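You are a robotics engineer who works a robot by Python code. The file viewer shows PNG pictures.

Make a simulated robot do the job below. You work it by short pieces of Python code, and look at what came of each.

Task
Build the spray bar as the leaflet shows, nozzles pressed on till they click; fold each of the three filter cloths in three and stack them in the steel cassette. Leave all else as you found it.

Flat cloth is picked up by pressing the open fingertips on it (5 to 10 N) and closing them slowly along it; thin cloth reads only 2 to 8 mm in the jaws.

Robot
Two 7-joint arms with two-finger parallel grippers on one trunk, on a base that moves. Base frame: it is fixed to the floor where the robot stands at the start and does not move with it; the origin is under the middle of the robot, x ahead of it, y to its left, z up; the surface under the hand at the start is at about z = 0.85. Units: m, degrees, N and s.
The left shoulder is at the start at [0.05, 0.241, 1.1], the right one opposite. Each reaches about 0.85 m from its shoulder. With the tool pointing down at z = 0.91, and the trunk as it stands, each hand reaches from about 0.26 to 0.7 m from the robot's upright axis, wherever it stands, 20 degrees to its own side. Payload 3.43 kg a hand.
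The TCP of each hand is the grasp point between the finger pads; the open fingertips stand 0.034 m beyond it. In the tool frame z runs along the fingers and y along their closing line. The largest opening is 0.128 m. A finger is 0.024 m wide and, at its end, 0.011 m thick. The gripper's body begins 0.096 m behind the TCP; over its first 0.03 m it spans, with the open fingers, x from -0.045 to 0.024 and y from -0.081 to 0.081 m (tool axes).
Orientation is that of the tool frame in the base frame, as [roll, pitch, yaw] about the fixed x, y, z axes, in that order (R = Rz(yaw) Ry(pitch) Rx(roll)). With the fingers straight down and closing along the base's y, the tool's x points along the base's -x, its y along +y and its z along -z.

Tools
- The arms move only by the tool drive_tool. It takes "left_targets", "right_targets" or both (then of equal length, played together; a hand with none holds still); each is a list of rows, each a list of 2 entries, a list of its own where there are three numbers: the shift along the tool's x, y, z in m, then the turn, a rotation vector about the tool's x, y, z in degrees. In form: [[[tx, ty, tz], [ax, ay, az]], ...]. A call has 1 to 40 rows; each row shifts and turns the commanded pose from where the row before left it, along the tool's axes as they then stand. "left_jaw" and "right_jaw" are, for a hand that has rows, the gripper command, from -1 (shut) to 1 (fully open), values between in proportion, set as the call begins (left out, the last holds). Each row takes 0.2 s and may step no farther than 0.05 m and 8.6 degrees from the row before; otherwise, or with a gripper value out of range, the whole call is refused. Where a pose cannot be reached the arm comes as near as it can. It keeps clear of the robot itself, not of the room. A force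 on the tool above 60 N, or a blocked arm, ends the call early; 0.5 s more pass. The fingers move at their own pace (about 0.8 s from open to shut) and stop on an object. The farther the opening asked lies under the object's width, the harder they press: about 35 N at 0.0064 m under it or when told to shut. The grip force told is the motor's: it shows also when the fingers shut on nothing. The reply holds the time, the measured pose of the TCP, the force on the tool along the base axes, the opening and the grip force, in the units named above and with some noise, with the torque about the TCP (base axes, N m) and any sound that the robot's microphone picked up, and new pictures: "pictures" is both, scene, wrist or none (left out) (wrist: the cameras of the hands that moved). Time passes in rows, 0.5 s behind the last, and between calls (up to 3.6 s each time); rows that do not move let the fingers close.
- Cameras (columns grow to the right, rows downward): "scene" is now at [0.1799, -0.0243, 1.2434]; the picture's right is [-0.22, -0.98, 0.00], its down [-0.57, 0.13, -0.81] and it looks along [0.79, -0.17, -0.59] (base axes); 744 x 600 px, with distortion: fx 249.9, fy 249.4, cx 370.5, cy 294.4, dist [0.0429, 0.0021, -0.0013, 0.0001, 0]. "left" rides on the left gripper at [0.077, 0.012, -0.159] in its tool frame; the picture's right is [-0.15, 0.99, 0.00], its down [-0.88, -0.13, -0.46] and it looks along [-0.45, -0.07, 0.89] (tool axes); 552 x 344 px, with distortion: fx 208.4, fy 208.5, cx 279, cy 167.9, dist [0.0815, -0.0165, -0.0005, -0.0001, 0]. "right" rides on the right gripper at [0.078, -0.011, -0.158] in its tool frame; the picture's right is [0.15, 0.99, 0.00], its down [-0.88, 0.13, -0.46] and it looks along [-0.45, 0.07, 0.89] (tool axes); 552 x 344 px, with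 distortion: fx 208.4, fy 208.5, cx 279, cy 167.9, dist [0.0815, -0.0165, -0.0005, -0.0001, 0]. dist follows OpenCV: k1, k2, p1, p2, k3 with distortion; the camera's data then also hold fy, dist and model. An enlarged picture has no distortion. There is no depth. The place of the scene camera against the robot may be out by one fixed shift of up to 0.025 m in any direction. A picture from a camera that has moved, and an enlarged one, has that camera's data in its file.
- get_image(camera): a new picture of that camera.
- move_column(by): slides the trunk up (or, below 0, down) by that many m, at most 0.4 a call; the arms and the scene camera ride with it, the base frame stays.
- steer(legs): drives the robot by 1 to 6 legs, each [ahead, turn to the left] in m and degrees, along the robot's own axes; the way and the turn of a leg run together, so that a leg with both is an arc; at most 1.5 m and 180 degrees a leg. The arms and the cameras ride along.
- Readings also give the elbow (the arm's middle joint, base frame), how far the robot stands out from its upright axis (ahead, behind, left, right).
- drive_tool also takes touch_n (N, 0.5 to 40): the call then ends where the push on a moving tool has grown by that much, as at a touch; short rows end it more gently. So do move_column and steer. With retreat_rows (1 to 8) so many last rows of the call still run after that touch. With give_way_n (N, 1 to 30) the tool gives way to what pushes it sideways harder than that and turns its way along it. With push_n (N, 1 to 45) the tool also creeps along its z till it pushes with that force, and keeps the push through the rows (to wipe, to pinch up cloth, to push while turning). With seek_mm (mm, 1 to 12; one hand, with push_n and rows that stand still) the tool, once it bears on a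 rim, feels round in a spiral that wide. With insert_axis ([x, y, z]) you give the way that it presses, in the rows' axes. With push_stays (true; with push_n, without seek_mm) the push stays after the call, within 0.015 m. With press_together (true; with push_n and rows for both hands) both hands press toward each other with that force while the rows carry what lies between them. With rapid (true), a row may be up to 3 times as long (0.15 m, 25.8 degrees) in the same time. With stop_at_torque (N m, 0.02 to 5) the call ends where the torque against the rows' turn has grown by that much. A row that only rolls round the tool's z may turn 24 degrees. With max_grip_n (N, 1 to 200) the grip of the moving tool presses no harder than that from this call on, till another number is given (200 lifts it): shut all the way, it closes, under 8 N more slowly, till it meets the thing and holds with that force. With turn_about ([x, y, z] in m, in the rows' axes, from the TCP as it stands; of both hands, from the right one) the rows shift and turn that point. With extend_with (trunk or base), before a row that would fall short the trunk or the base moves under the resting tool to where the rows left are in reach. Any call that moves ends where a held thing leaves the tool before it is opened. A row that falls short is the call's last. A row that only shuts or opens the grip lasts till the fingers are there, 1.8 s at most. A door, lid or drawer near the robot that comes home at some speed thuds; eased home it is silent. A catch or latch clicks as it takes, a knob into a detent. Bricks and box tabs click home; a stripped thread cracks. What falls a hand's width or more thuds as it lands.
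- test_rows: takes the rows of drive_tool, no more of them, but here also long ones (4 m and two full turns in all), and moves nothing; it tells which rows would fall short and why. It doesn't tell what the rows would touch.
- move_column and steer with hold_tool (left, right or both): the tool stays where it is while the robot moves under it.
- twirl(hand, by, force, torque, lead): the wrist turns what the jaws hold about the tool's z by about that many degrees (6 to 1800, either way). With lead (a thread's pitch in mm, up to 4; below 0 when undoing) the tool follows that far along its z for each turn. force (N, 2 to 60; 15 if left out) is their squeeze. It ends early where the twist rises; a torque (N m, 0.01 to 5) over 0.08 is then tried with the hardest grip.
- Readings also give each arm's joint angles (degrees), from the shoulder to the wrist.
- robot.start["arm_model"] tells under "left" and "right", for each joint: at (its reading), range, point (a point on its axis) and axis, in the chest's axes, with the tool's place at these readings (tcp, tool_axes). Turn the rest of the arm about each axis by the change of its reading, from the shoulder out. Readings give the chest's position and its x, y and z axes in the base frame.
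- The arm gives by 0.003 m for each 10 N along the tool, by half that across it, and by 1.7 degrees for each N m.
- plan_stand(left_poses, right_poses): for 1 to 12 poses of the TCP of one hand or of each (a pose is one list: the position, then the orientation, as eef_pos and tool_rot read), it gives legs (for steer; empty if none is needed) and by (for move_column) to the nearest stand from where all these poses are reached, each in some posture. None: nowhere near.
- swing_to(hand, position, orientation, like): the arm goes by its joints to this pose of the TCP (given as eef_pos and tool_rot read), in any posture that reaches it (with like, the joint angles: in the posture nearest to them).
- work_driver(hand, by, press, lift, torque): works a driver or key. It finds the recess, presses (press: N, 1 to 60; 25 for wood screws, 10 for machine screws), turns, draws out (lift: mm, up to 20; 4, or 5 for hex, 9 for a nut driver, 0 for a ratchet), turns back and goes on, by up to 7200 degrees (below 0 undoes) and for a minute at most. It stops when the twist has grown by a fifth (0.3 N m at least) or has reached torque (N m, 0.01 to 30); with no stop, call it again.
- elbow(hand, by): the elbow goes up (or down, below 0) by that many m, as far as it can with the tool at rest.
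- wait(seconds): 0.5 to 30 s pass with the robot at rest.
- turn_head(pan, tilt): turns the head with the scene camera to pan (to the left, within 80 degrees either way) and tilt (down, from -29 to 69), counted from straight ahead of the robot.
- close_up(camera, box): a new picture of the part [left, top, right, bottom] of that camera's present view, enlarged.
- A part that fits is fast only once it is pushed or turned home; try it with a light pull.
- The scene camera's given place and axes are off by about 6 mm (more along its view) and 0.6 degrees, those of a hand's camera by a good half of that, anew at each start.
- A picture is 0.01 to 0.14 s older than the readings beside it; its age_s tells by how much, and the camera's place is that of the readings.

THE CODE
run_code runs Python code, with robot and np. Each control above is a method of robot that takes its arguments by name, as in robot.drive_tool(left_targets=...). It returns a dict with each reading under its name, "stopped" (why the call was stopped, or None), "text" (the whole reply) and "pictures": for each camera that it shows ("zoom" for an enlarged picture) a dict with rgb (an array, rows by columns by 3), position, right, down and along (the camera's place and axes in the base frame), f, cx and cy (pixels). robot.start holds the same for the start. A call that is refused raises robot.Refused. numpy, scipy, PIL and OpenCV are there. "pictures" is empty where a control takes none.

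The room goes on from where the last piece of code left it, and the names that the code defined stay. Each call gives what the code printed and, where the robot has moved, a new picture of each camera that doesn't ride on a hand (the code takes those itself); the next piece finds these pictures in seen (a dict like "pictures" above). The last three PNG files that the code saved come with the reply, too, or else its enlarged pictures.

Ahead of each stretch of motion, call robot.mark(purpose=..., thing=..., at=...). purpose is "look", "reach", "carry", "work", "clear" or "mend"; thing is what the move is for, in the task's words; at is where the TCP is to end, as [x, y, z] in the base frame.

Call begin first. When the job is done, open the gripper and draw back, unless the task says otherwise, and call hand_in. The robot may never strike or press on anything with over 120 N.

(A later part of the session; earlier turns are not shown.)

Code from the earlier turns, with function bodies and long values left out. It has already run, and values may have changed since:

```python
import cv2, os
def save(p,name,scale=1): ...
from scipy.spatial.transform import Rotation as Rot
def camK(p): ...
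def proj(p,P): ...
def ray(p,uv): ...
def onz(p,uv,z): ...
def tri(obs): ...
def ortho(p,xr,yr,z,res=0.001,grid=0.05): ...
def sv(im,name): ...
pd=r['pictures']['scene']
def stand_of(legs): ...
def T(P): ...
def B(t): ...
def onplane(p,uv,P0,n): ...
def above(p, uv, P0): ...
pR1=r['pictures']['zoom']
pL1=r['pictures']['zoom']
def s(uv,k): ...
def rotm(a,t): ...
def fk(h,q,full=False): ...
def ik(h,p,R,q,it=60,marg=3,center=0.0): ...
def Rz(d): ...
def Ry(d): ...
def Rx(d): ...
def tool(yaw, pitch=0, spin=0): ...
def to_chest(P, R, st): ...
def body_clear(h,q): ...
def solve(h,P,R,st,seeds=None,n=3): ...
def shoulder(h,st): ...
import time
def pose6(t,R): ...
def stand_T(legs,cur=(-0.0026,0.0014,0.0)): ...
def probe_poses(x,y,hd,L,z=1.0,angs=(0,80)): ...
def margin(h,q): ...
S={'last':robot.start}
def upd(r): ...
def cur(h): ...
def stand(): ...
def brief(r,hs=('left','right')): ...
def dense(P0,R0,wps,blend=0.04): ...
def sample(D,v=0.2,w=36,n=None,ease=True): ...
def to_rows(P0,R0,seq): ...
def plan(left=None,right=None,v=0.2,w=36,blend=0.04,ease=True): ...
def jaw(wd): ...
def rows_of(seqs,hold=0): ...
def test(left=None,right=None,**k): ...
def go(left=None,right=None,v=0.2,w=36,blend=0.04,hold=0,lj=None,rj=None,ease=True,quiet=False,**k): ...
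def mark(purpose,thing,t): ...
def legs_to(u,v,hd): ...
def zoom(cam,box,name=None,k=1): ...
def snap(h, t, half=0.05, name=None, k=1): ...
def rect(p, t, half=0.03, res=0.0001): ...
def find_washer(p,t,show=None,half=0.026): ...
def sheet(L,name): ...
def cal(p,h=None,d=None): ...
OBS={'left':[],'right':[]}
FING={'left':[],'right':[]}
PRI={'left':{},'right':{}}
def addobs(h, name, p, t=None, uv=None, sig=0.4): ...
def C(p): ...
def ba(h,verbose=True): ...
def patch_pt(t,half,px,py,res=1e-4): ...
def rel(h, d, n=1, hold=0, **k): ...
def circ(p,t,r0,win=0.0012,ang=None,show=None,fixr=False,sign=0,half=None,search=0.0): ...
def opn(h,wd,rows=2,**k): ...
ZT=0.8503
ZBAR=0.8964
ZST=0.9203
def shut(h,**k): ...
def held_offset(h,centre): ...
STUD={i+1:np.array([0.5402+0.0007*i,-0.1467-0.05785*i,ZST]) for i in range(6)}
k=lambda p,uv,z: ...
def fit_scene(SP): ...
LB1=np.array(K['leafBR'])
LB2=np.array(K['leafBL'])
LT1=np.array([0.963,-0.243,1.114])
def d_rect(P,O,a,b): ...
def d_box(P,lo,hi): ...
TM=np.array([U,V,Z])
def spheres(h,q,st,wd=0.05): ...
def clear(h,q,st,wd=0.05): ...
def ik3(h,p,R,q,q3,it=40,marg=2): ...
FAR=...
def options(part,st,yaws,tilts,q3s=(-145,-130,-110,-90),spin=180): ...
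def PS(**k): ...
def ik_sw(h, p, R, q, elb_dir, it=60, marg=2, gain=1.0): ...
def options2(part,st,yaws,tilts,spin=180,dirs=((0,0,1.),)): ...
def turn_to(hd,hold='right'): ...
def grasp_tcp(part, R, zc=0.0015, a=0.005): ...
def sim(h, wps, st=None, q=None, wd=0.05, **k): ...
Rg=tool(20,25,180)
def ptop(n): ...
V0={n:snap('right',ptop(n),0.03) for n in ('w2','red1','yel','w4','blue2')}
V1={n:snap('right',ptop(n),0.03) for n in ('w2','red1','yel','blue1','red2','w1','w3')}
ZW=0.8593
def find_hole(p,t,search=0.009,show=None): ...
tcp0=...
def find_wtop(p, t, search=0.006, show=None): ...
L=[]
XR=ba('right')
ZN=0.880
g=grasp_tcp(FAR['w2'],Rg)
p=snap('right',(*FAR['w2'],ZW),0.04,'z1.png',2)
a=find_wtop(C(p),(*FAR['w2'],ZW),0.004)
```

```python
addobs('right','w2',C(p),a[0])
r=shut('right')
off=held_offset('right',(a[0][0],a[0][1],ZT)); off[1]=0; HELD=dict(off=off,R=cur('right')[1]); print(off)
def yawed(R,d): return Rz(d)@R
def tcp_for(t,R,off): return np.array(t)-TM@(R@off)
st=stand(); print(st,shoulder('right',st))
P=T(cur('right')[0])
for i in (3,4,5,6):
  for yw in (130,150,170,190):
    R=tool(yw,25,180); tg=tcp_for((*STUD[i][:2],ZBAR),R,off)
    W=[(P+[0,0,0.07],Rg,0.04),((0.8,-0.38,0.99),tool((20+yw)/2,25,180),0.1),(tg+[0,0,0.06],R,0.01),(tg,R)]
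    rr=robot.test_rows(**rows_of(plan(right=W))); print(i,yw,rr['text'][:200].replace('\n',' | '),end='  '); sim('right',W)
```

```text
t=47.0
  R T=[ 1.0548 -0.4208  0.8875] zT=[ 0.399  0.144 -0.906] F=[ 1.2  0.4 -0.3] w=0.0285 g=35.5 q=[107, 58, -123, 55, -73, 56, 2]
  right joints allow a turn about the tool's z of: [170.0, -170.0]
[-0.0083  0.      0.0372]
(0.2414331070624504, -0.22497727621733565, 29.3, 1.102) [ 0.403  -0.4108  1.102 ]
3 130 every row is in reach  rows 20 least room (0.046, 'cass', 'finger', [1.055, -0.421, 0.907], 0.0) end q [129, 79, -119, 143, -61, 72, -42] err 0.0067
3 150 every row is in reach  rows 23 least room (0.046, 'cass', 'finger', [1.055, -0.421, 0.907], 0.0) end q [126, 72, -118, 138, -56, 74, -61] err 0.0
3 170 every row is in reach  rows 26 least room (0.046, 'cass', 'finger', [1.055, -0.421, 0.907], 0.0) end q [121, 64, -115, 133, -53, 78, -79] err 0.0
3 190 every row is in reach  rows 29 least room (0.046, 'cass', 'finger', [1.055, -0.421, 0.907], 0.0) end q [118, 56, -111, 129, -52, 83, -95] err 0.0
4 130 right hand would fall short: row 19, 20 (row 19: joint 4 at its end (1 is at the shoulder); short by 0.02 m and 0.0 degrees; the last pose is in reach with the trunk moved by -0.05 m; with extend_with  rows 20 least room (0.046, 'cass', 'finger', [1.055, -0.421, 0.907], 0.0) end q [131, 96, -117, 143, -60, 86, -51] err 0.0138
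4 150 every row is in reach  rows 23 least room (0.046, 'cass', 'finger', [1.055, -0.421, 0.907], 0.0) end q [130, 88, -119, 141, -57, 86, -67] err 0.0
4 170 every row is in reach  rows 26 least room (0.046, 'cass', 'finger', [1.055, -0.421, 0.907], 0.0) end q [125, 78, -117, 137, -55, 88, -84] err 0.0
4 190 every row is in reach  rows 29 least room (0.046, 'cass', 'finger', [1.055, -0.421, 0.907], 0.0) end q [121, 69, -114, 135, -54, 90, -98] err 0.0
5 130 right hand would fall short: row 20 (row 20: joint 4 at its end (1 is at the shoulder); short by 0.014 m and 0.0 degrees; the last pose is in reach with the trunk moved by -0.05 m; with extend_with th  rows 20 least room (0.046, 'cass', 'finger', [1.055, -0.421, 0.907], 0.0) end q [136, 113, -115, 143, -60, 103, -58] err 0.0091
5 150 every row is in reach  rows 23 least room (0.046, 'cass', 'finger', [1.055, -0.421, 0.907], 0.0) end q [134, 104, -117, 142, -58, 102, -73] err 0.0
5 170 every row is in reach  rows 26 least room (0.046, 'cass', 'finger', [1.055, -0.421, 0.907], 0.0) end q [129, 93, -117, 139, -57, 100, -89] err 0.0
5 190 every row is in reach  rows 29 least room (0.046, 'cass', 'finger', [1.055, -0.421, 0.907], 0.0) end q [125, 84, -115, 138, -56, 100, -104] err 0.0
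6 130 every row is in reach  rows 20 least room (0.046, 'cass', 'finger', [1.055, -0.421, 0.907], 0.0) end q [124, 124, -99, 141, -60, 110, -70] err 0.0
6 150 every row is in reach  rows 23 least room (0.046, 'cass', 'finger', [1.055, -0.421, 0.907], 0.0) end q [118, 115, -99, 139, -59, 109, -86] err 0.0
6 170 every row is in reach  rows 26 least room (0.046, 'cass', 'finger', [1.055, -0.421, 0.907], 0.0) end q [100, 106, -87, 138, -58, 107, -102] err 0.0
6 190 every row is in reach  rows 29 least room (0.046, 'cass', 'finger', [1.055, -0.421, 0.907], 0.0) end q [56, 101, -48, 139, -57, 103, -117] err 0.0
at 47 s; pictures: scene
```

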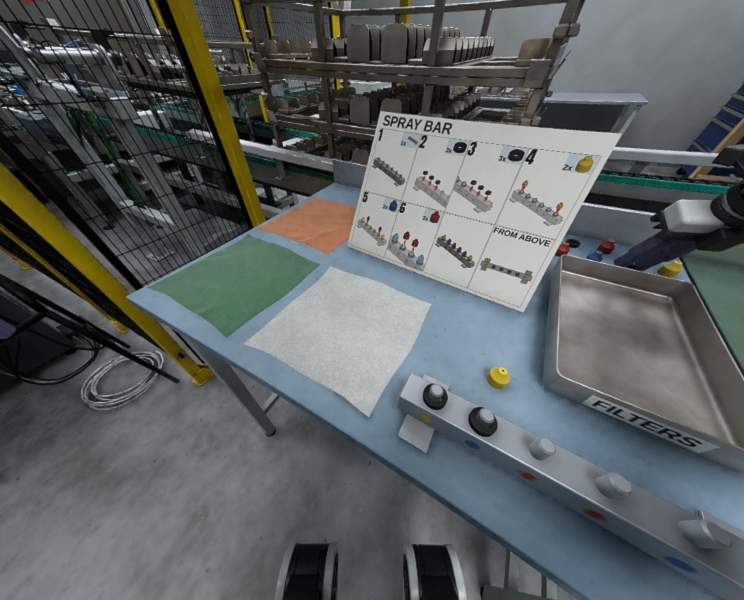

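```python
STUD={i+1:np.array([0.5400+0.00092*i,-0.1466-0.05788*i,ZST]) for i in range(6)}
def find_stud(p,i,show=None,search=0.003):
    return circ(p,STUD[i],0.0062,win=0.0007,search=search,show=show,sign=-1)
def carry_to_stud(i,yw,zbase,dz,via=None,thing='washer',lift=0.07):
    P=T(cur('right')[0]); R0=HELD['R']; y0=HELD['yaw']; off=HELD['off']
    R=yawed(R0,yw-y0); tg=tcp_for((*STUD[i][:2],zbase),R,off)
    via=via or [(P+[0,0,lift],R0,0.04),((0.8,-0.38,0.995),yawed(R0,(yw-y0)*0.5),0.1)]
    W=via+[(tg+[0.01,0,dz+0.02],R,0.02),(tg+[0,0,dz],R)]
    rr=robot.test_rows(**rows_of(plan(right=W))); print(rr['text']); sim('right',W,wd=0.03)
    if 'every row' not in rr['text']: return None
    mark('carry','%s onto stud %d'%(thing,i),tg); return go(right=W)
HELD['yaw']=20; HELD['R']=Rg
r=carry_to_stud(3,170,ZBAR,0.038)
pr=robot.get_image(camera='right')['pictures']['right']; pr['hand']='right'; pr['tcp']=cur('right'); save(pr,'z1.png',2)
def check_washer(i,name='z2.png'):
    P,R=cur('right'); wc=T(P+R@HELD['off'])+[0,0,0.009]
    p=snap('right',wc,0.03); L=[]
    a=find_wtop(C(p),wc,0.004,L); b=find_stud(C(p),i,L); print('expected',wc,'washer',a,'stud',b)
    nb=[]
    for j in (i-1,i+1):
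        if 1<=j<=6:
            pj=snap('right',STUD[j],0.025); c=find_stud(C(pj),j,L); print('  stud',j,c,'off',(c[0]-STUD[j]).round(4)); nb.append((j,c,pj))
    sheet(L,name); return a,b,nb
a,b,nb=check_washer(3)
```

```text
every row is in reach
rows 25 least room (0.049, 'cass', 'finger', [1.055, -0.421, 0.907], 0.0) end q [126, 63, -111, 131, -47, 83, -78] err 0.0
t=52.5
  R T=[ 0.5506 -0.2638  0.974 ] zT=[-0.421  0.075 -0.904] F=[ 0.1 -0.   1. ] w=0.0285 g=35.3 q=[126, 63, -111, 130, -46, 83, -78]
  right joints allow a turn about the tool's z of: [260.0, -100.0]
expected [ 0.5424 -0.2623  0.9458] washer (array([ 0.543 , -0.2626,  0.9458]), (np.float64(0.00841), 1.0), (np.float64(0.01499), 0.86)) stud (array([ 0.5399, -0.2596,  0.9203]), np.float64(0.00602), 0.28)
  stud 2 (array([ 0.541 , -0.2041,  0.9203]), np.float64(0.0062), 1.0) off [0.0001 0.0003 0.    ]
  stud 4 (array([ 0.5419, -0.3204,  0.9203]), np.float64(0.0062), 1.0) off [-0.0009 -0.0002  0.    ]
at 52 s; pictures: scene, z1.png, z2.png
```

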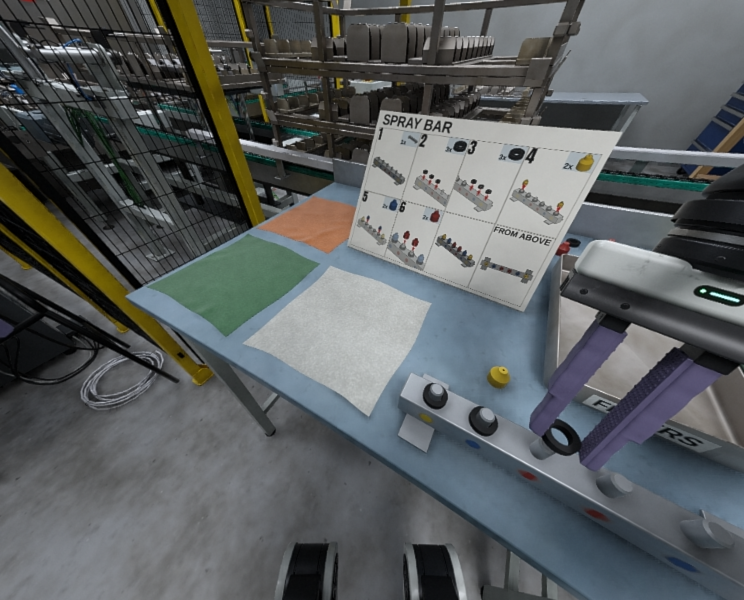

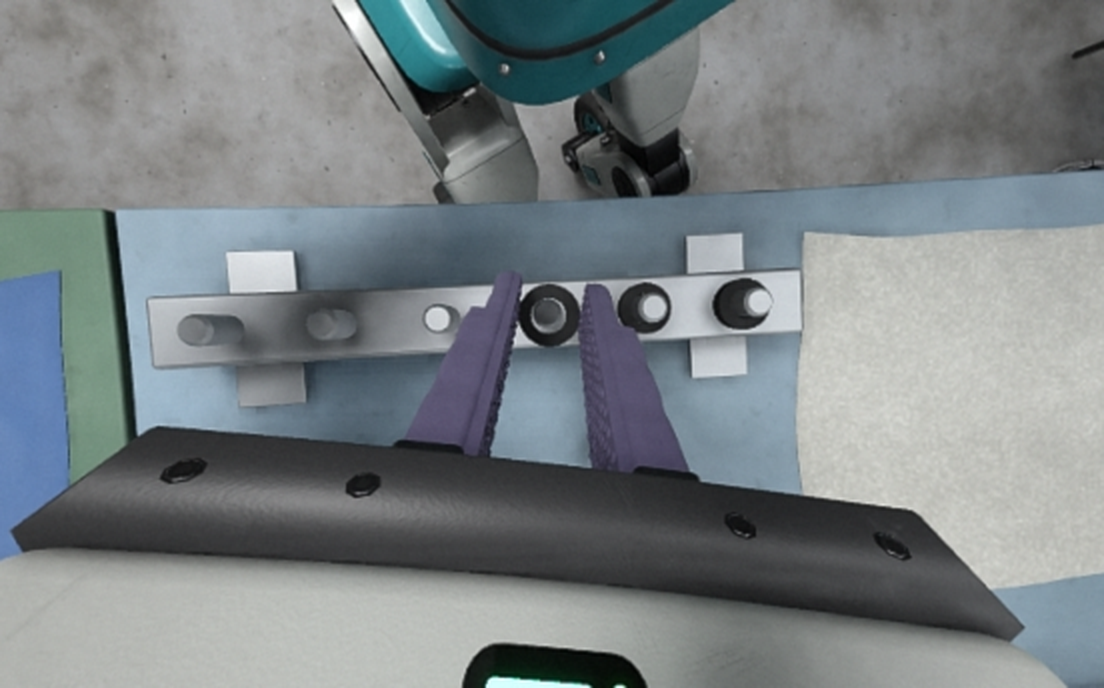

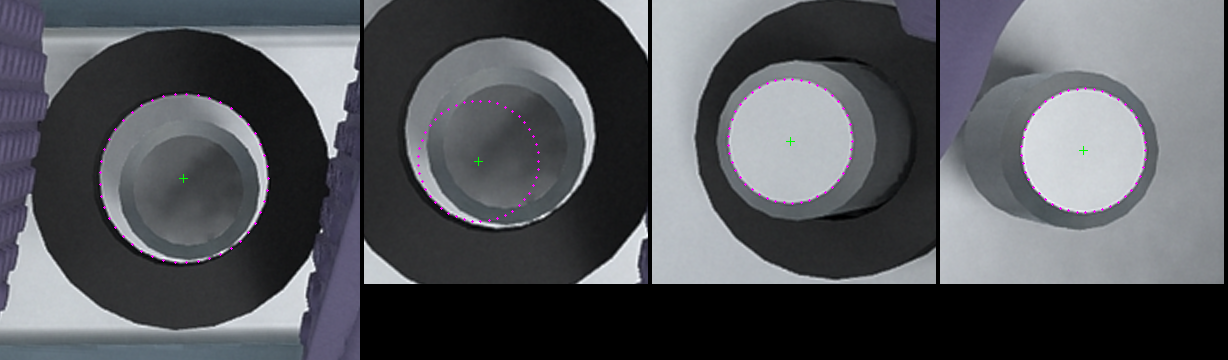

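```python
for j,c,pj in nb: addobs('right','s%d'%j,C(pj),c[0]); PRI['right']['s%d'%j]=(ZST,0.7)
def stud_from(i,nb):
    ok=[c[0]-STUD[j] for j,c,pj in nb if c[2]>0.6]; return STUD[i]+np.mean(ok,0)
def seat_washer(i,a,nb,gain=0.9):
    P=T(cur('right')[0]); Rc=cur('right')[1]; d=(stud_from(i,nb)-a[0])*gain; zc=P[2]-(a[0][2]-0.009-ZBAR); print('shift',d[:2],'contact expected at',round(zc,4))
    r=go(right=[((P[0]+d[0],P[1]+d[1],P[2]-0.006),Rc,0.002),((P[0]+d[0],P[1]+d[1],zc-0.005),Rc)],v=0.025,ease=False,touch_n=6)
    p=snap('right',(*STUD[i][:2],0.91),0.035,'z1.png',1.5); return r
r=seat_washer(3,a,nb)
```

```text
shift [-0.0014  0.0003] contact expected at 0.9336
t=55.1
  STOPPED: stopped in row 10 (right hand): the force on the tool changed by as much as was asked; the commanded pose now lies on the row's line, as far along as the tool got
  R T=[ 0.549  -0.2633  0.9333] zT=[-0.421  0.075 -0.904] F=[ 1.1 -0.1  1.6] w=0.0285 g=34.9 q=[122, 64, -115, 133, -52, 78, -79]
  right joints allow a turn about the tool's z of: [260.0, -100.0]
  stopped in row 10 (right hand): the force on the tool changed by as much as was asked; the commanded pose now lies on the row's line, as far along as the tool got
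at 55 s; pictures: scene, z1.png
```

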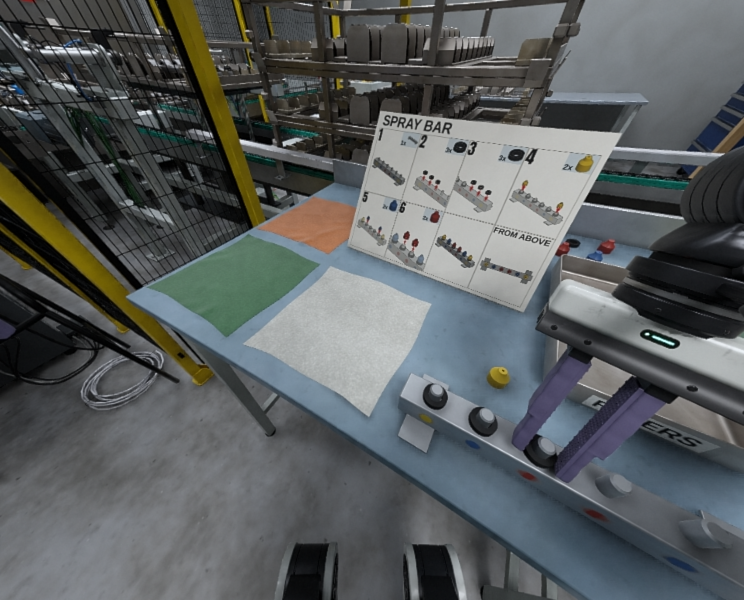

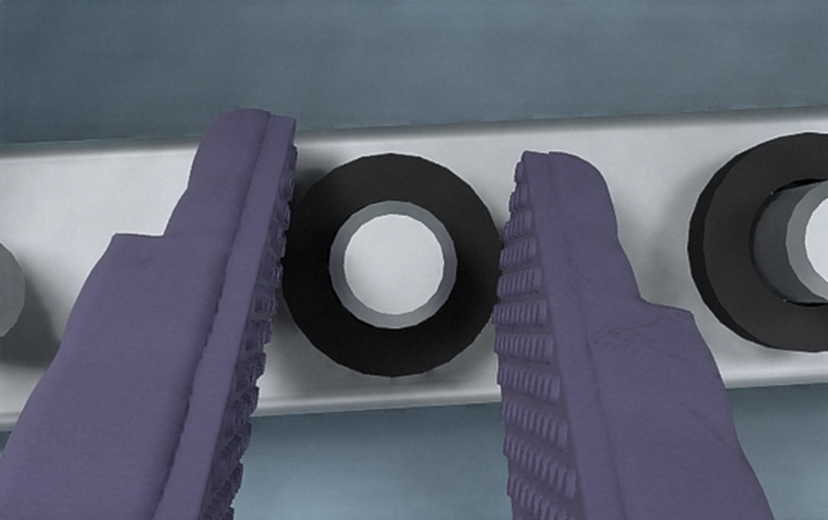

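```python
def d_tri(P,v0):
    tri2=np.array([[0.812,0.853],[1.0,0.853],[0.935,1.065]],np.float32)
    d=np.array([max(0,-cv2.pointPolygonTest(tri2*1000,(float(p[0]*1000),float(p[2]*1000)),True))/1000 for p in P]); return np.hypot(d,np.maximum(np.abs(P[:,1]-v0)-0.003,0))
GUS=[-0.163]
def clear(h,q,st,wd=0.05):
    P,rad,nm=spheres(h,q,st,wd)
    D={'leaflet':d_rect(P,LB1,LB2-LB1,LT1-LB1)-0.003,'wall':d_box(P,(1.18,-1.6,0.8),(1.19,0.5,0.932)),'cass':d_box(P,(0.662,-0.478,0.8),(0.982,-0.278,0.897)),
       'gusset':d_tri(P,GUS[0]),'bin':d_box(P,(0.78,-1.2,0.8),(1.15,-0.72,0.97))}
    best=min(((d-rad).min(),k,nm[int((d-rad).argmin())]) for k,d in D.items()); return round(float(best[0]),3),best[1],best[2]
def reach_far(n,yaw,tilt,zc=0.0015,a=0.005,dz=0.03,via=None,thing='washer',wd=0.044,release=None,do=True,y0=None):
    P=T(cur('right')[0]); Rc=cur('right')[1]; Rg=tool(yaw,tilt,180); g=grasp_tcp(FAR[n],Rg,zc,a)
    zt=TM@Rc[:,2]; y0=y0 if y0 is not None else np.degrees(np.arctan2(zt[1],zt[0]))%360; t0=np.degrees(np.arccos(-zt[2]))
    via=via or [((0.80,-0.39,0.995),tool((y0+yaw)/2,(t0+tilt)/2,180),0.1),(g+[-0.02,-0.01,dz+0.045],Rg,0.03)]
    W=[(P+[0.012,0,0.055],Rc,0.02)]+via+[(g+[0,0,dz],Rg)]
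    rr=robot.test_rows(**rows_of(plan(right=W))); print(rr['text']); sim('right',W,wd=wd)
    if 'every row' not in rr['text'] or not do: return None
    if release: mark('clear',release,P+[0,0,0.055]); opn('right',wd,1)
    mark('reach',thing,g); r=go(right=W); HELD.update(R=Rg,yaw=yaw,zc=zc,a=a,n=n); return r
r=reach_far('w1',22,36,release='washer on stud 3')
pr=robot.get_image(camera='right')['pictures']['right']; pr['hand']='right'; pr['tcp']=cur('right'); save(pr,'z1.png',2)
L=[]
for n in ('w1','w3'):
    p=snap('right',(*FAR[n],ZW),0.03); a=find_wtop(C(p),(*FAR[n],ZW),0.004,L); print(n,a,FAR[n]); addobs('right',n,C(p),a[0])
    if n=='w1': aw=a
sheet(L,'z2.png')
```

```text
every row is in reach
rows 25 least room (0.021, 'leaflet', 'body', [1.09, -0.328, 0.953], 0.0002) end q [103, 45, -123, 45, -69, 45, 4] err 0.0001
t=61.4
  R T=[ 1.1102 -0.3165  0.9172] zT=[ 0.543  0.228 -0.808] F=[0.9 1.1 0. ] w=0.0435 g=0.0 q=[102, 45, -119, 44, -71, 46, 3]
  right joints allow a turn about the tool's z of: [170.0, -170.0]
w1 (array([ 1.1228, -0.3138,  0.8593]), (np.float64(0.00873), 0.95), (np.float64(0.015), 0.82)) (np.float64(1.1231670817902084), np.float64(-0.3141515456907596))
w3 (array([ 1.1156, -0.2222,  0.8593]), (np.float64(0.0087), 0.98), (np.float64(0.01496), 0.94)) (np.float64(1.1159075740881401), np.float64(-0.2227804931005642))
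at 61 s; pictures: scene, z1.png, z2.png
```

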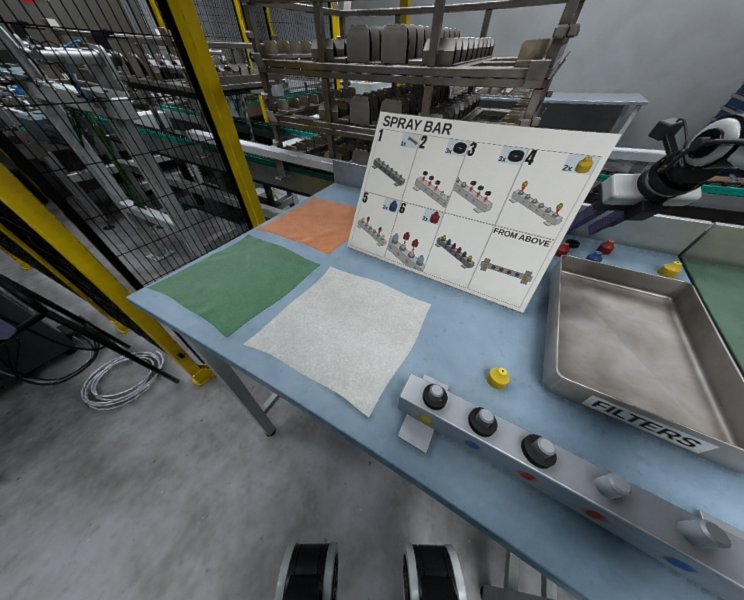

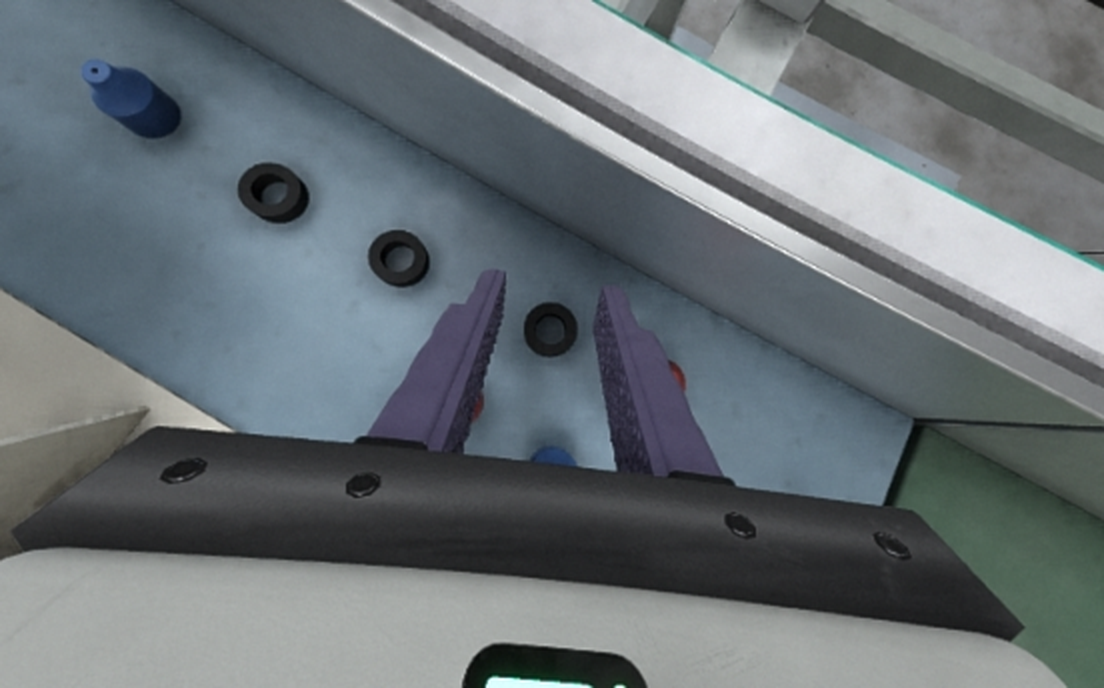

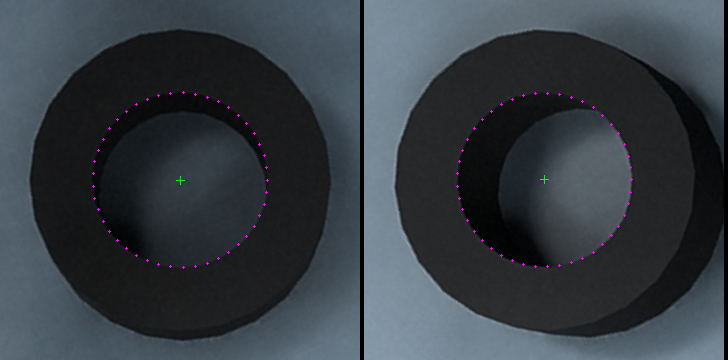

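```python
p=snap('right',(*FAR['w4'],ZW),0.03); a=find_wtop(C(p),(*FAR['w4'],ZW),0.004); print(a); addobs('right','w4',C(p),a[0])
p=snap('right',(1.114,-0.077,ZN),0.03); a=find_hole(C(p),(1.114,-0.077,ZN),0.009); print(a); addobs('right','blue2',C(p),a[0])
print('gusset foot',T(onz(C(pr),s((148,409),2),0.8535)),'wall',T(onz(C(pr),s((400,137),2),ZT)))
XR=ba('right')
for n in XR:
    if n in FAR: FAR[n]=tuple(XR[n][:2])
def grip_far(t,zref):
    Rg=HELD['R']; g=grasp_tcp(t,Rg,HELD['zc'],HELD['a'])
    r=go(right=[(g,Rg)],v=0.08); r=shut('right')
    off=held_offset('right',(t[0],t[1],ZT)); off[1]=0; HELD['off']=off; return r
r=grip_far(aw[0],ZW)
P=T(cur('right')[0]); R0=HELD['R']
via=[(P+[-0.005,-0.005,0.05],R0,0.02),((1.0,-0.385,0.975),yawed(R0,20),0.08),((0.8,-0.39,0.995),yawed(R0,75),0.1)]
r=carry_to_stud(4,172,ZBAR,0.038,via=via)
a,b,nb=check_washer(4)
```

```text
(array([ 1.113 , -0.1487,  0.8593]), (np.float64(0.00868), 0.99), (np.float64(0.01492), 0.96))
(array([ 1.1181, -0.0716,  0.88  ]), np.float64(0.00146), 1.0)
gusset foot [ 0.9915 -0.1644  0.8535] wall [ 1.1788 -0.1819  0.8503]
cal [ 3.2  -1.19  4.72 -0.03 -0.03  0.15  1.11  0.16 -0.75] sd [0.32 0.52 0.73 0.09 0.06 0.09] cost 13.3 n 25
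  blue1 [ 1.0565 -0.3523  0.88  ] [0.5 0.6 1.5]
  blue2 [ 1.1177 -0.0713  0.88  ] [0.6 1.2 0.9]
  red1 [ 1.1258 -0.3792  0.8801] [0.6 0.4 1. ]
  red2 [ 1.064  -0.2902  0.88  ] [0.5 0.9 1.5]
  s2 [ 0.541  -0.2041  0.9203] [0.5 0.5 0.7]
  s4 [ 0.542  -0.3204  0.9203] [0.5 0.5 0.7]
  w1 [ 1.1229 -0.314   0.8593] [0.4 0.4 0.7]
  w2 [ 1.0624 -0.4184  0.8591] [0.3 0.3 0.6]
  w3 [ 1.1155 -0.2223  0.8592] [0.4 0.6 0.7]
  w4 [ 1.1128 -0.1486  0.8591] [0.5 0.8 0.6]
  yel [ 1.085  -0.4842  0.88  ] [2.6 0.8 1.5]
t=62.4
  R T=[ 1.1102 -0.3192  0.8872] zT=[ 0.547  0.222 -0.807] F=[1.4 0.3 0.5] w=0.0435 g=0.0 q=[99, 45, -119, 44, -71, 43, 4]
  right joints allow a turn about the tool's z of: [170.0, -170.0]
t=63.4
  R T=[ 1.1094 -0.3195  0.8871] zT=[ 0.547  0.222 -0.807] F=[1.7 0.7 0.3] w=0.0282 g=35.1 q=[99, 45, -120, 45, -72, 42, 4]
  right joints allow a turn about the tool's z of: [170.0, -170.0]
every row is in reach
rows 25 least room (0.032, 'leaflet', 'body', [1.094, -0.33, 0.94], 0.0001) end q [124, 77, -114, 128, -43, 94, -91] err 0.0
t=68.9
  R T=[ 0.5576 -0.32    0.9712] zT=[-0.58   0.085 -0.81 ] F=[ 0.1 -0.7  1. ] w=0.0282 g=35.5 q=[124, 76, -115, 127, -43, 93, -91]
  right joints allow a turn about the tool's z of: [270.0, -80.0]
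expected [ 0.5433 -0.3179  0.9433] washer (array([ 0.5449, -0.3179,  0.9433]), (np.float64(0.00876), 0.91), (np.float64(0.01501), 0.76)) stud (array([ 0.54  , -0.3193,  0.9203]), np.float64(0.0062), 0.33)
  stud 3 (array([ 0.5419, -0.262 ,  0.9203]), np.float64(0.00622), 1.0) off [0.0001 0.0004 0.    ]
  stud 5 (array([ 0.5431, -0.3787,  0.9203]), np.float64(0.00622), 1.0) off [-0.0006 -0.0006  0.    ]
at 69 s; pictures: scene, z2.png
```

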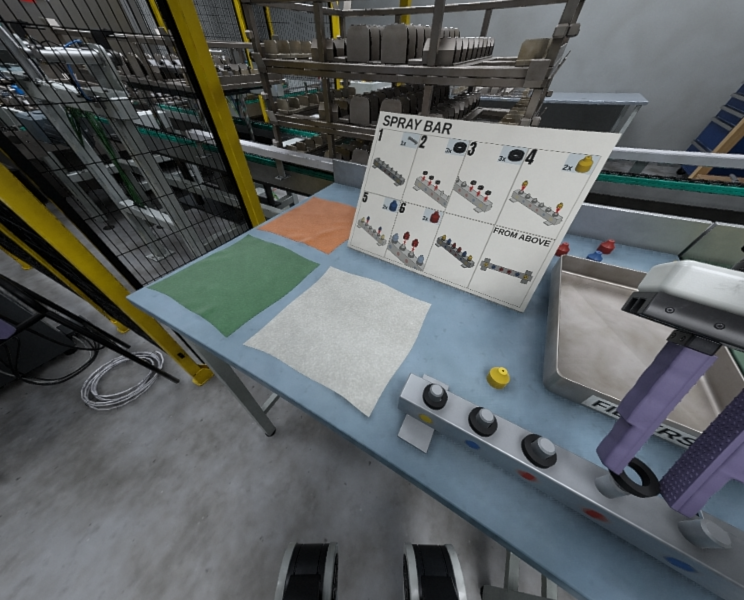

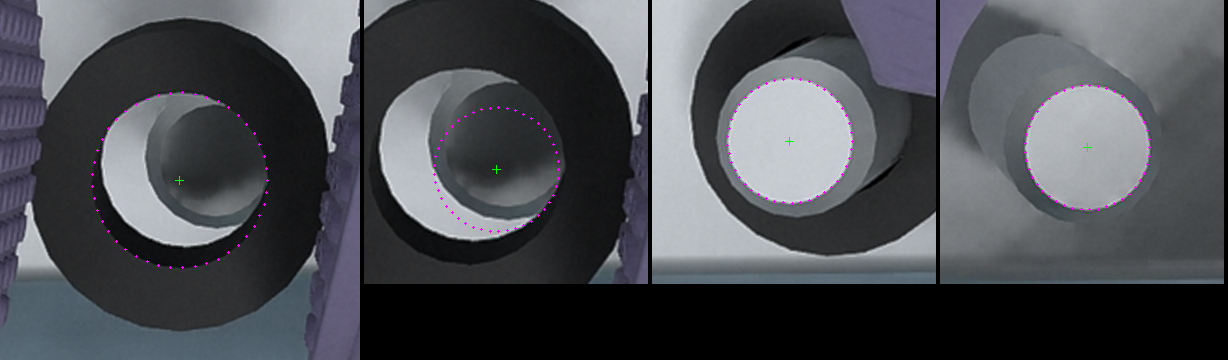

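```python
for j,c,pj in nb: addobs('right','s%d'%j,C(pj),c[0]); PRI['right']['s%d'%j]=(ZST,0.7)
r=seat_washer(4,a,nb,gain=1.0)
```

```text
shift [-0.0024 -0.0024] contact expected at 0.9333
t=71.4
  STOPPED: stopped in row 9 (right hand): the force on the tool changed by as much as was asked; the commanded pose now lies on the row's line, as far along as the tool got
  R T=[ 0.5548 -0.3222  0.9329] zT=[-0.58   0.085 -0.81 ] F=[ 0.2 -0.2  1.1] w=0.0282 g=35.0 q=[119, 78, -117, 129, -48, 89, -93]
  right joints allow a turn about the tool's z of: [270.0, -80.0]
  stopped in row 9 (right hand): the force on the tool changed by as much as was asked; the commanded pose now lies on the row's line, as far along as the tool got
at 71 s; pictures: scene, z1.png
```

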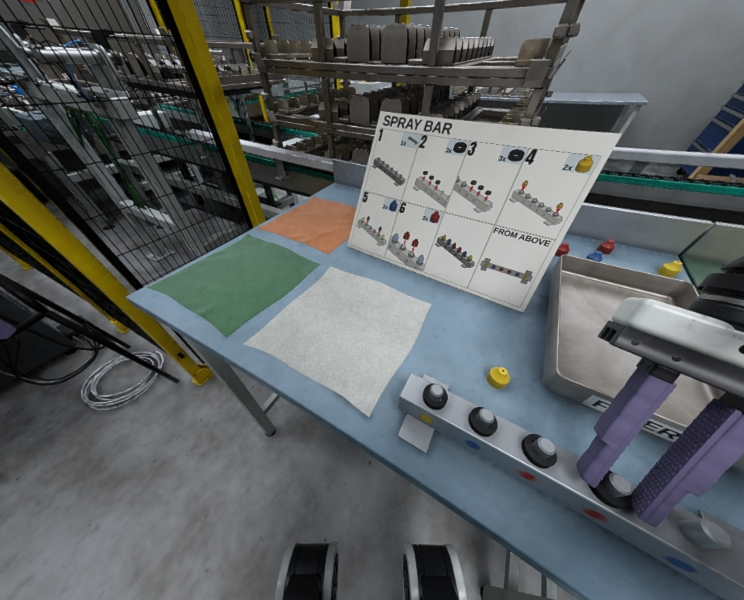

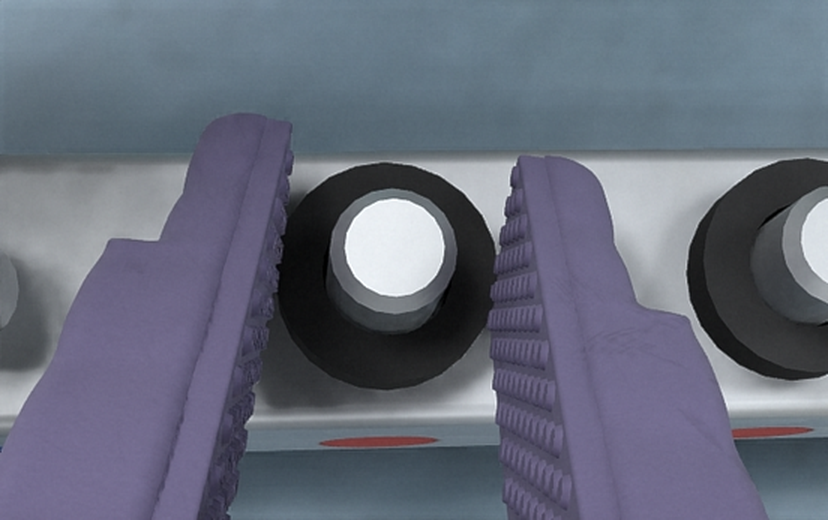

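```python
def overlay(p,pts,name,k=1.6,col=(255,0,0)):
    im=cv2.resize(np.ascontiguousarray(p['rgb']),None,fx=k,fy=k,interpolation=cv2.INTER_CUBIC)
    for a_,b_ in pts:
        uv=proj(p,np.linspace(a_,b_,12))*k
        if (uv>-900).all(): cv2.polylines(im,[uv.round().astype(np.int32)],False,col,1)
    sv(im,name)
def boxedges(P,R,lo,hi):
    import itertools; c=[np.array(x) for x in itertools.product(*zip(lo,hi))]
    return [(P+R@a_,P+R@b_) for i,a_ in enumerate(c) for b_ in c[i+1:] if (a_!=b_).sum()==1]
P,R=pL1['tcp']
E=boxedges(P,R,(-0.045,-0.081,-0.126),(0.024,0.081,-0.096))+boxedges(P,R,(-0.045,-0.085,-0.16),(0.024,0.085,-0.126))
overlay(C(pd),E,'z1.png')
```

```text
at 71 s; pictures: z1.png
```

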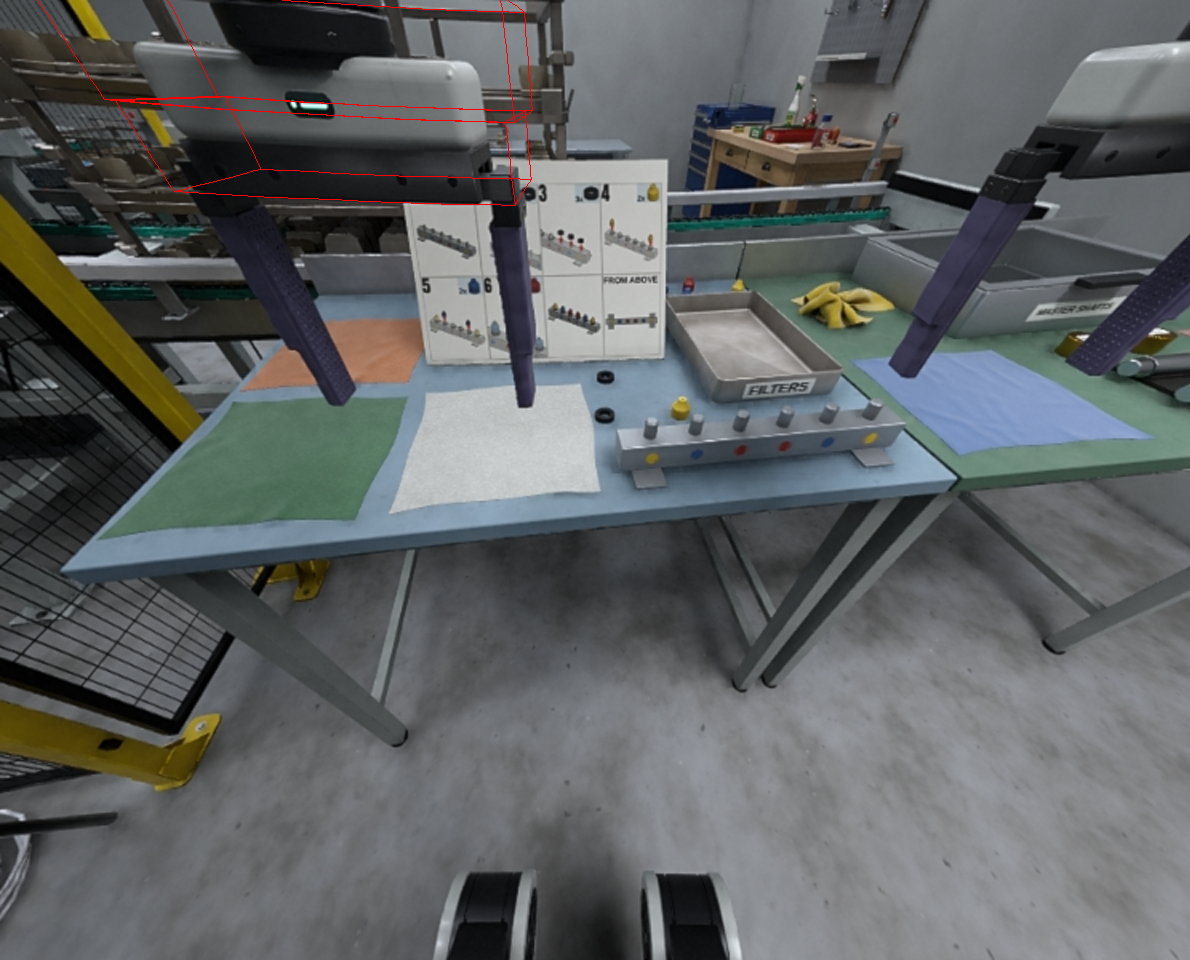

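```python
GUS[0]=-0.1644
BODY=np.array([[x,y,z] for x in (-0.042,-0.01,0.021) for y in np.linspace(-0.072,0.072,13) for z in (-0.14,-0.12,-0.099)])
def spheres(h,q,st,wd=0.05):
    p,R,P,A=fk(h,q,True); Rh=Rz(st[2]); c=np.array([st[0],st[1],st[3]]); pts=[];rad=[];nm=[]
    for f in np.linspace(0.3,1,5): pts.append(P[1]+(P[3]-P[1])*f); rad.append(0.058); nm.append('upper')
    for f in np.linspace(0,1,21): pts.append(P[4]+(P[5]-P[4])*f); rad.append(0.05-0.018*f); nm.append('fore')
    pts.append(P[5]); rad.append(0.045); nm.append('wrist')
    for z in (-0.215,-0.195,-0.175,-0.155): pts.append(p+R@[0,0,z]); rad.append(0.041); nm.append('neck')
    pts+=list(p+BODY@R.T); rad+=[0.004]*len(BODY); nm+=['body']*len(BODY)
    pts.append(p+R@[0.086,-0.011 if h=='right' else 0.011,-0.172]); rad.append(0.031); nm.append('cam')
    for sy in (-1,1):
        for z in np.linspace(-0.09,0.022,8): pts.append(p+R@[0,sy*(wd/2+0.007),z]); rad.append(0.013); nm.append('finger')
    return np.array(pts)@Rh.T+c,np.array(rad),nm
q_far=np.array([99,45,-119,44,-71,43,4.])
print('elbow then',T(np.array(S['last']['chest position'])+Rz(37)@fk('right',q_far,True)[2][3]))
t0=time.time()
for hd in (29.3,40,46,52):
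    st=(0.2414,-0.225,hd,1.102)
    for part in ('w3','w4','blue2'):
        out=[]
        for t in (30,35,40,45,50,55):
            for yw in (30,40,50,60,70):
                R=tool(yw,t,180); p,Rr=to_chest(B(grasp_tcp(FAR[part],R)),R,st)
                if np.linalg.norm(p-0.236*Rr[:,2]-[0.05,-0.2411,0])>0.602: continue
                q,e=ik('right',p,Rr,q_far+[0,hd-29,0,0,0,0,0])
                if e<1e-3: out.append((clear('right',q,st,0.044),t,yw,q.round().astype(int).tolist()))
        out.sort(key=lambda o:-o[0][0]); print(hd,part)
        for t in (30,35,40,45,50,55):
            for x in [x for x in out if x[1]==t and x[0][0]>-0.005][:1]: print('    ',x)
print(time.time()-t0)
```

```text
elbow then [ 0.7049 -0.4785  1.1287]
29.3 w3
     ((0.017, 'leaflet', 'wrist'), 35, 30, [95, 34, -115, 34, -67, 46, -4])
     ((0.035, 'wall', 'finger'), 40, 40, [93, 39, -109, 38, -62, 43, -20])
     ((0.03, 'cass', 'body'), 45, 40, [92, 44, -109, 46, -64, 35, -18])
     ((0.022, 'cass', 'body'), 50, 30, [100, 45, -126, 60, -85, 21, 20])
     ((0.013, 'cass', 'body'), 55, 30, [102, 47, -131, 64, -102, 13, 39])
29.3 w4
     ((-0.002, 'leaflet', 'wrist'), 45, 40, [92, 34, -110, 40, -66, 34, -11])
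     ((0.018, 'gusset', 'body'), 50, 50, [86, 36, -98, 35, -55, 36, -38])
     ((0.018, 'gusset', 'body'), 55, 50, [83, 40, -94, 42, -55, 30, -40])
29.3 blue2
40 w3
     ((0.033, 'wall', 'finger'), 30, 40, [98, 51, -114, 40, -65, 54, -16])
     ((0.034, 'wall', 'finger'), 35, 40, [100, 57, -115, 50, -67, 46, -13])
     ((0.035, 'wall', 'finger'), 40, 40, [100, 62, -116, 57, -69, 39, -11])
     ((0.03, 'cass', 'body'), 45, 40, [100, 65, -117, 63, -71, 32, -9])
     ((0.022, 'cass', 'body'), 50, 30, [108, 66, -130, 73, -101, 23, 32])
     ((0.013, 'cass', 'body'), 55, 30, [106, 68, -129, 77, -119, 18, 48])
40 w4
     ((0.009, 'leaflet', 'fore'), 35, 50, [94, 45, -109, 35, -60, 51, -28])
     ((0.03, 'wall', 'finger'), 40, 60, [89, 46, -101, 29, -51, 54, -49])
     ((0.031, 'wall', 'finger'), 45, 60, [88, 51, -99, 37, -49, 48, -50])
     ((0.031, 'wall', 'finger'), 50, 60, [85, 55, -96, 42, -46, 42, -53])
     ((0.03, 'cass', 'body'), 55, 60, [81, 58, -93, 46, -41, 38, -58])
40 blue2
     ((0.001, 'gusset', 'body'), 50, 60, [84, 42, -94, 30, -48, 43, -51])
     ((-0.003, 'gusset', 'body'), 55, 60, [81, 46, -90, 36, -46, 37, -54])
46 w3
     ((0.033, 'wall', 'finger'), 30, 40, [103, 64, -117, 50, -69, 53, -13])
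     ((0.034, 'wall', 'finger'), 35, 40, [104, 69, -118, 58, -72, 46, -10])
     ((0.035, 'wall', 'finger'), 40, 40, [105, 73, -119, 64, -74, 39, -8])
     ((0.03, 'cass', 'body'), 45, 40, [104, 77, -119, 69, -76, 32, -7])
     ((0.022, 'cass', 'body'), 50, 30, [111, 78, -129, 79, -107, 26, 32])
     ((0.019, 'cass', 'body'), 55, 70, [78, 66, -94, 28, -23, 61, -83])
46 w4
     ((-0.002, 'leaflet', 'fore'), 30, 50, [97, 53, -112, 38, -62, 56, -25])
     ((0.027, 'leaflet', 'fore'), 35, 60, [93, 55, -106, 35, -54, 56, -43])
     ((0.03, 'wall', 'finger'), 40, 60, [92, 60, -105, 42, -53, 50, -44])
     ((0.031, 'wall', 'finger'), 45, 60, [90, 64, -104, 48, -49, 44, -47])
     ((0.031, 'wall', 'finger'), 50, 60, [88, 67, -102, 51, -44, 39, -52])
     ((0.03, 'cass', 'body'), 55, 60, [83, 70, -98, 54, -37, 35, -59])
46 blue2
     ((0.001, 'gusset', 'body'), 50, 60, [86, 56, -100, 44, -48, 38, -46])
     ((-0.003, 'gusset', 'body'), 55, 60, [82, 59, -95, 48, -44, 33, -51])
52 w3
     ((0.033, 'wall', 'finger'), 30, 40, [109, 76, -119, 57, -75, 54, -10])
     ((0.034, 'wall', 'finger'), 35, 40, [110, 80, -119, 64, -78, 48, -8])
     ((0.035, 'wall', 'finger'), 40, 40, [110, 85, -119, 69, -80, 42, -7])
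     ((0.03, 'cass', 'body'), 45, 40, [109, 88, -120, 73, -82, 35, -6])
     ((0.025, 'cass', 'body'), 50, 70, [86, 76, -105, 36, -25, 60, -79])
     ((0.019, 'cass', 'body'), 55, 70, [83, 77, -106, 36, -14, 58, -86])
52 w4
     ((0.013, 'leaflet', 'fore'), 30, 60, [97, 62, -110, 37, -58, 60, -40])
     ((0.03, 'wall', 'finger'), 35, 60, [97, 68, -110, 45, -57, 54, -40])
     ((0.03, 'wall', 'finger'), 40, 60, [97, 72, -109, 51, -54, 48, -42])
     ((0.031, 'wall', 'finger'), 45, 60, [95, 75, -109, 55, -49, 43, -46])
     ((0.031, 'wall', 'finger'), 50, 60, [93, 78, -109, 58, -42, 37, -53])
     ((0.03, 'cass', 'body'), 55, 60, [89, 80, -107, 60, -32, 33, -62])
52 blue2
     ((0.004, 'leaflet', 'fore'), 45, 70, [87, 58, -99, 29, -41, 55, -62])
     ((0.021, 'gusset', 'body'), 50, 70, [84, 61, -97, 35, -36, 50, -66])
     ((0.016, 'gusset', 'body'), 55, 70, [80, 64, -95, 38, -29, 47, -72])
2.6032867431640625
at 71 s; pictures: none, as the robot has not moved
```

```python
q_st=np.array([119,78,-117,129,-48,89,-93.])
for hd in (29.3,42,53):
    st=(0.2414,-0.225,hd,1.102)
    for t in (25,30,35,40,50):
        o=[]
        for i in (1,2,3,4,5,6):
            best=None
            for yw in (130,150,170,190):
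                R=tool(yw,t,180); ok=True; m=99; q=q_st
                for dz in (0.04,0.0):
                    p,Rr=to_chest(B(grasp_tcp(STUD[i],R)+[0,0,0.055+dz]),R,st); q,e=ik('right',p,Rr,q,marg=1); ok&=e<1e-3; m=min(m,margin('right',q))
                if ok and (best is None or m>best[0]): best=(round(m),yw)
            o.append(best)
        print(hd,t,o)
```

```text
29.3 25 [(33, 190), (23, 190), (16, 190), (10, 190), (6, 190), (1, 130)]
29.3 30 [(31, 190), (27, 190), (19, 190), (14, 190), (9, 170), (1, 130)]
29.3 35 [(31, 170), (27, 190), (23, 190), (17, 190), (10, 150), (1, 130)]
29.3 40 [(34, 170), (27, 170), (22, 190), (18, 170), (10, 150), (1, 130)]
29.3 50 [(33, 170), (31, 170), (27, 170), (19, 150), (13, 130), (1, 130)]
42 25 [(20, 190), (12, 190), (5, 190), None, None, (2, 150)]
42 30 [(24, 190), (15, 190), (8, 190), (4, 190), (1, 150), (2, 190)]
42 35 [(27, 190), (19, 190), (12, 190), (7, 190), (1, 130), (2, 190)]
42 40 [(30, 190), (22, 190), (16, 190), (9, 170), (1, 130), (1, 170)]
42 50 [(27, 170), (23, 190), (17, 190), (10, 150), (1, 130), (1, 190)]
53 25 [(10, 190), (3, 190), None, None, None, None]
53 30 [(14, 190), (6, 190), None, None, None, None]
53 35 [(17, 190), (9, 190), (4, 190), (1, 190), (1, 170), (1, 190)]
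53 40 [(20, 190), (13, 190), (7, 190), (1, 150), (2, 170), (1, 190)]
53 50 [(26, 190), (20, 190), (10, 190), (1, 150), (1, 190), (2, 170)]
at 71 s; pictures: none, as the robot has not moved
```

```python
st=stand()
for t in (44,46,48,50):
    o=[]
    for yw in (44,47,50,53,56):
        R=tool(yw,t,180); res=[]
        for dz in (0,0.025):
            p,Rr=to_chest(B(grasp_tcp(FAR['w4'],R)+[0,0,dz]),R,st); q,e=ik('right',p,Rr,q_far); res.append(clear('right',q,st,0.044))
        o.append((yw,min(res)[0],min(res)[2],int(q[3])))
    print(t,o)
P=T(cur('right')[0]); Rc=cur('right')[1]
for i in (5,6):
  for t in (27,40,48):
    for yw in (130,150,170):
        R=tool(yw,t,180); g=grasp_tcp(STUD[i],R)+[0,0,0.046]
        W=[(P+[0,0,0.05],Rc),((0.75,-0.39,0.995),tool(110,t,180),0.0),(g+[0,0,0.045],R,0),(g,R)]
        rr=robot.test_rows(**rows_of(plan(right=W))); print(i,t,yw,rr['text'][:130])
```

```text
44 [(44, -0.002, 'wrist', 34), (47, 0.007, 'wrist', 29), (50, 0.016, 'wrist', 23), (53, 0.025, 'body', 8), (56, 0.026, 'body', 7)]
46 [(44, 0.001, 'wrist', 38), (47, 0.01, 'wrist', 34), (50, 0.019, 'wrist', 29), (53, 0.025, 'body', 21), (56, 0.028, 'body', 7)]
48 [(44, 0.004, 'wrist', 42), (47, 0.014, 'wrist', 38), (50, 0.019, 'body', 33), (53, 0.024, 'body', 27), (56, 0.03, 'body', 16)]
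50 [(44, 0.008, 'wrist', 45), (47, 0.013, 'body', 41), (50, 0.018, 'body', 37), (53, 0.024, 'body', 31), (56, 0.03, 'body', 23)]
5 27 130 every row is in reach
5 27 150 every row is in reach
5 27 170 every row is in reach
5 40 130 every row is in reach
5 40 150 every row is in reach
5 40 170 every row is in reach
5 48 130 every row is in reach
5 48 150 every row is in reach
5 48 170 every row is in reach
6 27 130 every row is in reach
6 27 150 every row is in reach
6 27 170 every row is in reach
6 40 130 every row is in reach
6 40 150 every row is in reach
6 40 170 every row is in reach
6 48 130 every row is in reach
6 48 150 every row is in reach
6 48 170 every row is in reach
at 71 s; pictures: scene
```

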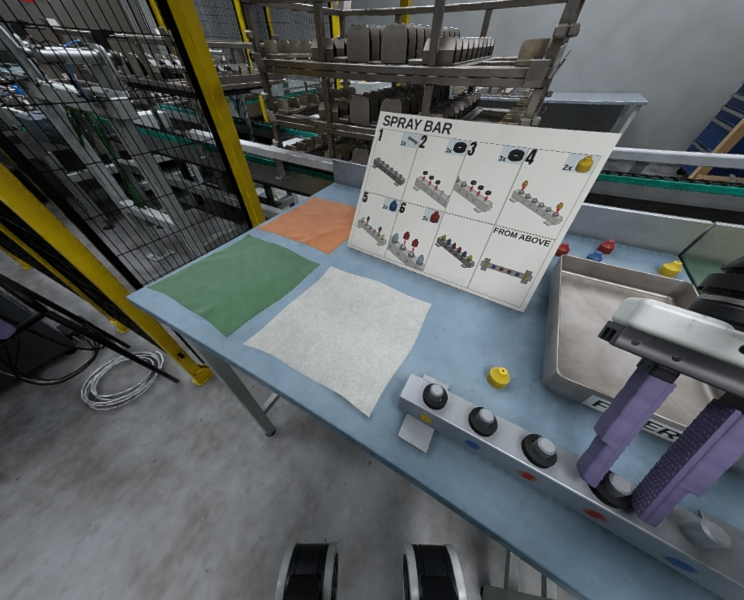

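```python
def side_via(n,yaw,tilt,y0,t0,zc=0.0015,a=0.004,back=0.14):
    Rg=tool(yaw,tilt,180); g=grasp_tcp(FAR[n],Rg,zc,a); d=np.array([np.cos(np.radians(yaw)),np.sin(np.radians(yaw)),0])
    return [((0.78,-0.40,0.995),tool((y0+yaw)/2,(t0+tilt)/2,180),0.1),(g-back*d+[0,-0.01,0.075],Rg,0.05),(g-0.02*d+[0,0,0.042],Rg,0.015)]
r=reach_far('w3',42,39,a=0.004,dz=0.022,via=side_via('w3',42,39,172,36),release='washer on stud 4')
pr=robot.get_image(camera='right')['pictures']['right']; pr['hand']='right'; pr['tcp']=cur('right'); save(pr,'z1.png',2)
L=[]
for n in ('w3','w4'):
    p=snap('right',(*FAR[n],ZW),0.03); a=find_wtop(C(p),(*FAR[n],ZW),0.004,L); print(n,a,FAR[n]); addobs('right',n,C(p),a[0])
    if n=='w3': aw=a
sheet(L,'z2.png'); print(clear('right',np.array(S['last']['right_joint angles']),stand()))
```

```text
every row is in reach
rows 25 least room (0.031, 'leaflet', 'body', [1.052, -0.284, 0.942], 0.0) end q [95, 37, -112, 33, -56, 47, -25] err 0.0001
t=77.7
  R T=[ 1.1043 -0.2319  0.9064] zT=[ 0.463  0.425 -0.778] F=[ 1.8  0.4 -0.3] w=0.0444 g=0.0 q=[94, 37, -110, 32, -57, 48, -26]
  right joints allow a turn about the tool's z of: [200.0, -150.0]
w3 (array([ 1.1158, -0.2227,  0.8593]), (np.float64(0.00874), 0.97), (np.float64(0.01502), 0.88)) (np.float64(1.1155307332238673), np.float64(-0.22233332210015372))
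w4 (array([ 1.1131, -0.1488,  0.8593]), (np.float64(0.00872), 0.97), (np.float64(0.01498), 0.94)) (np.float64(1.1128002567252968), np.float64(-0.14856655698370014))
(0.031, 'wall', 'finger')
at 78 s; pictures: scene, z1.png, z2.png
```

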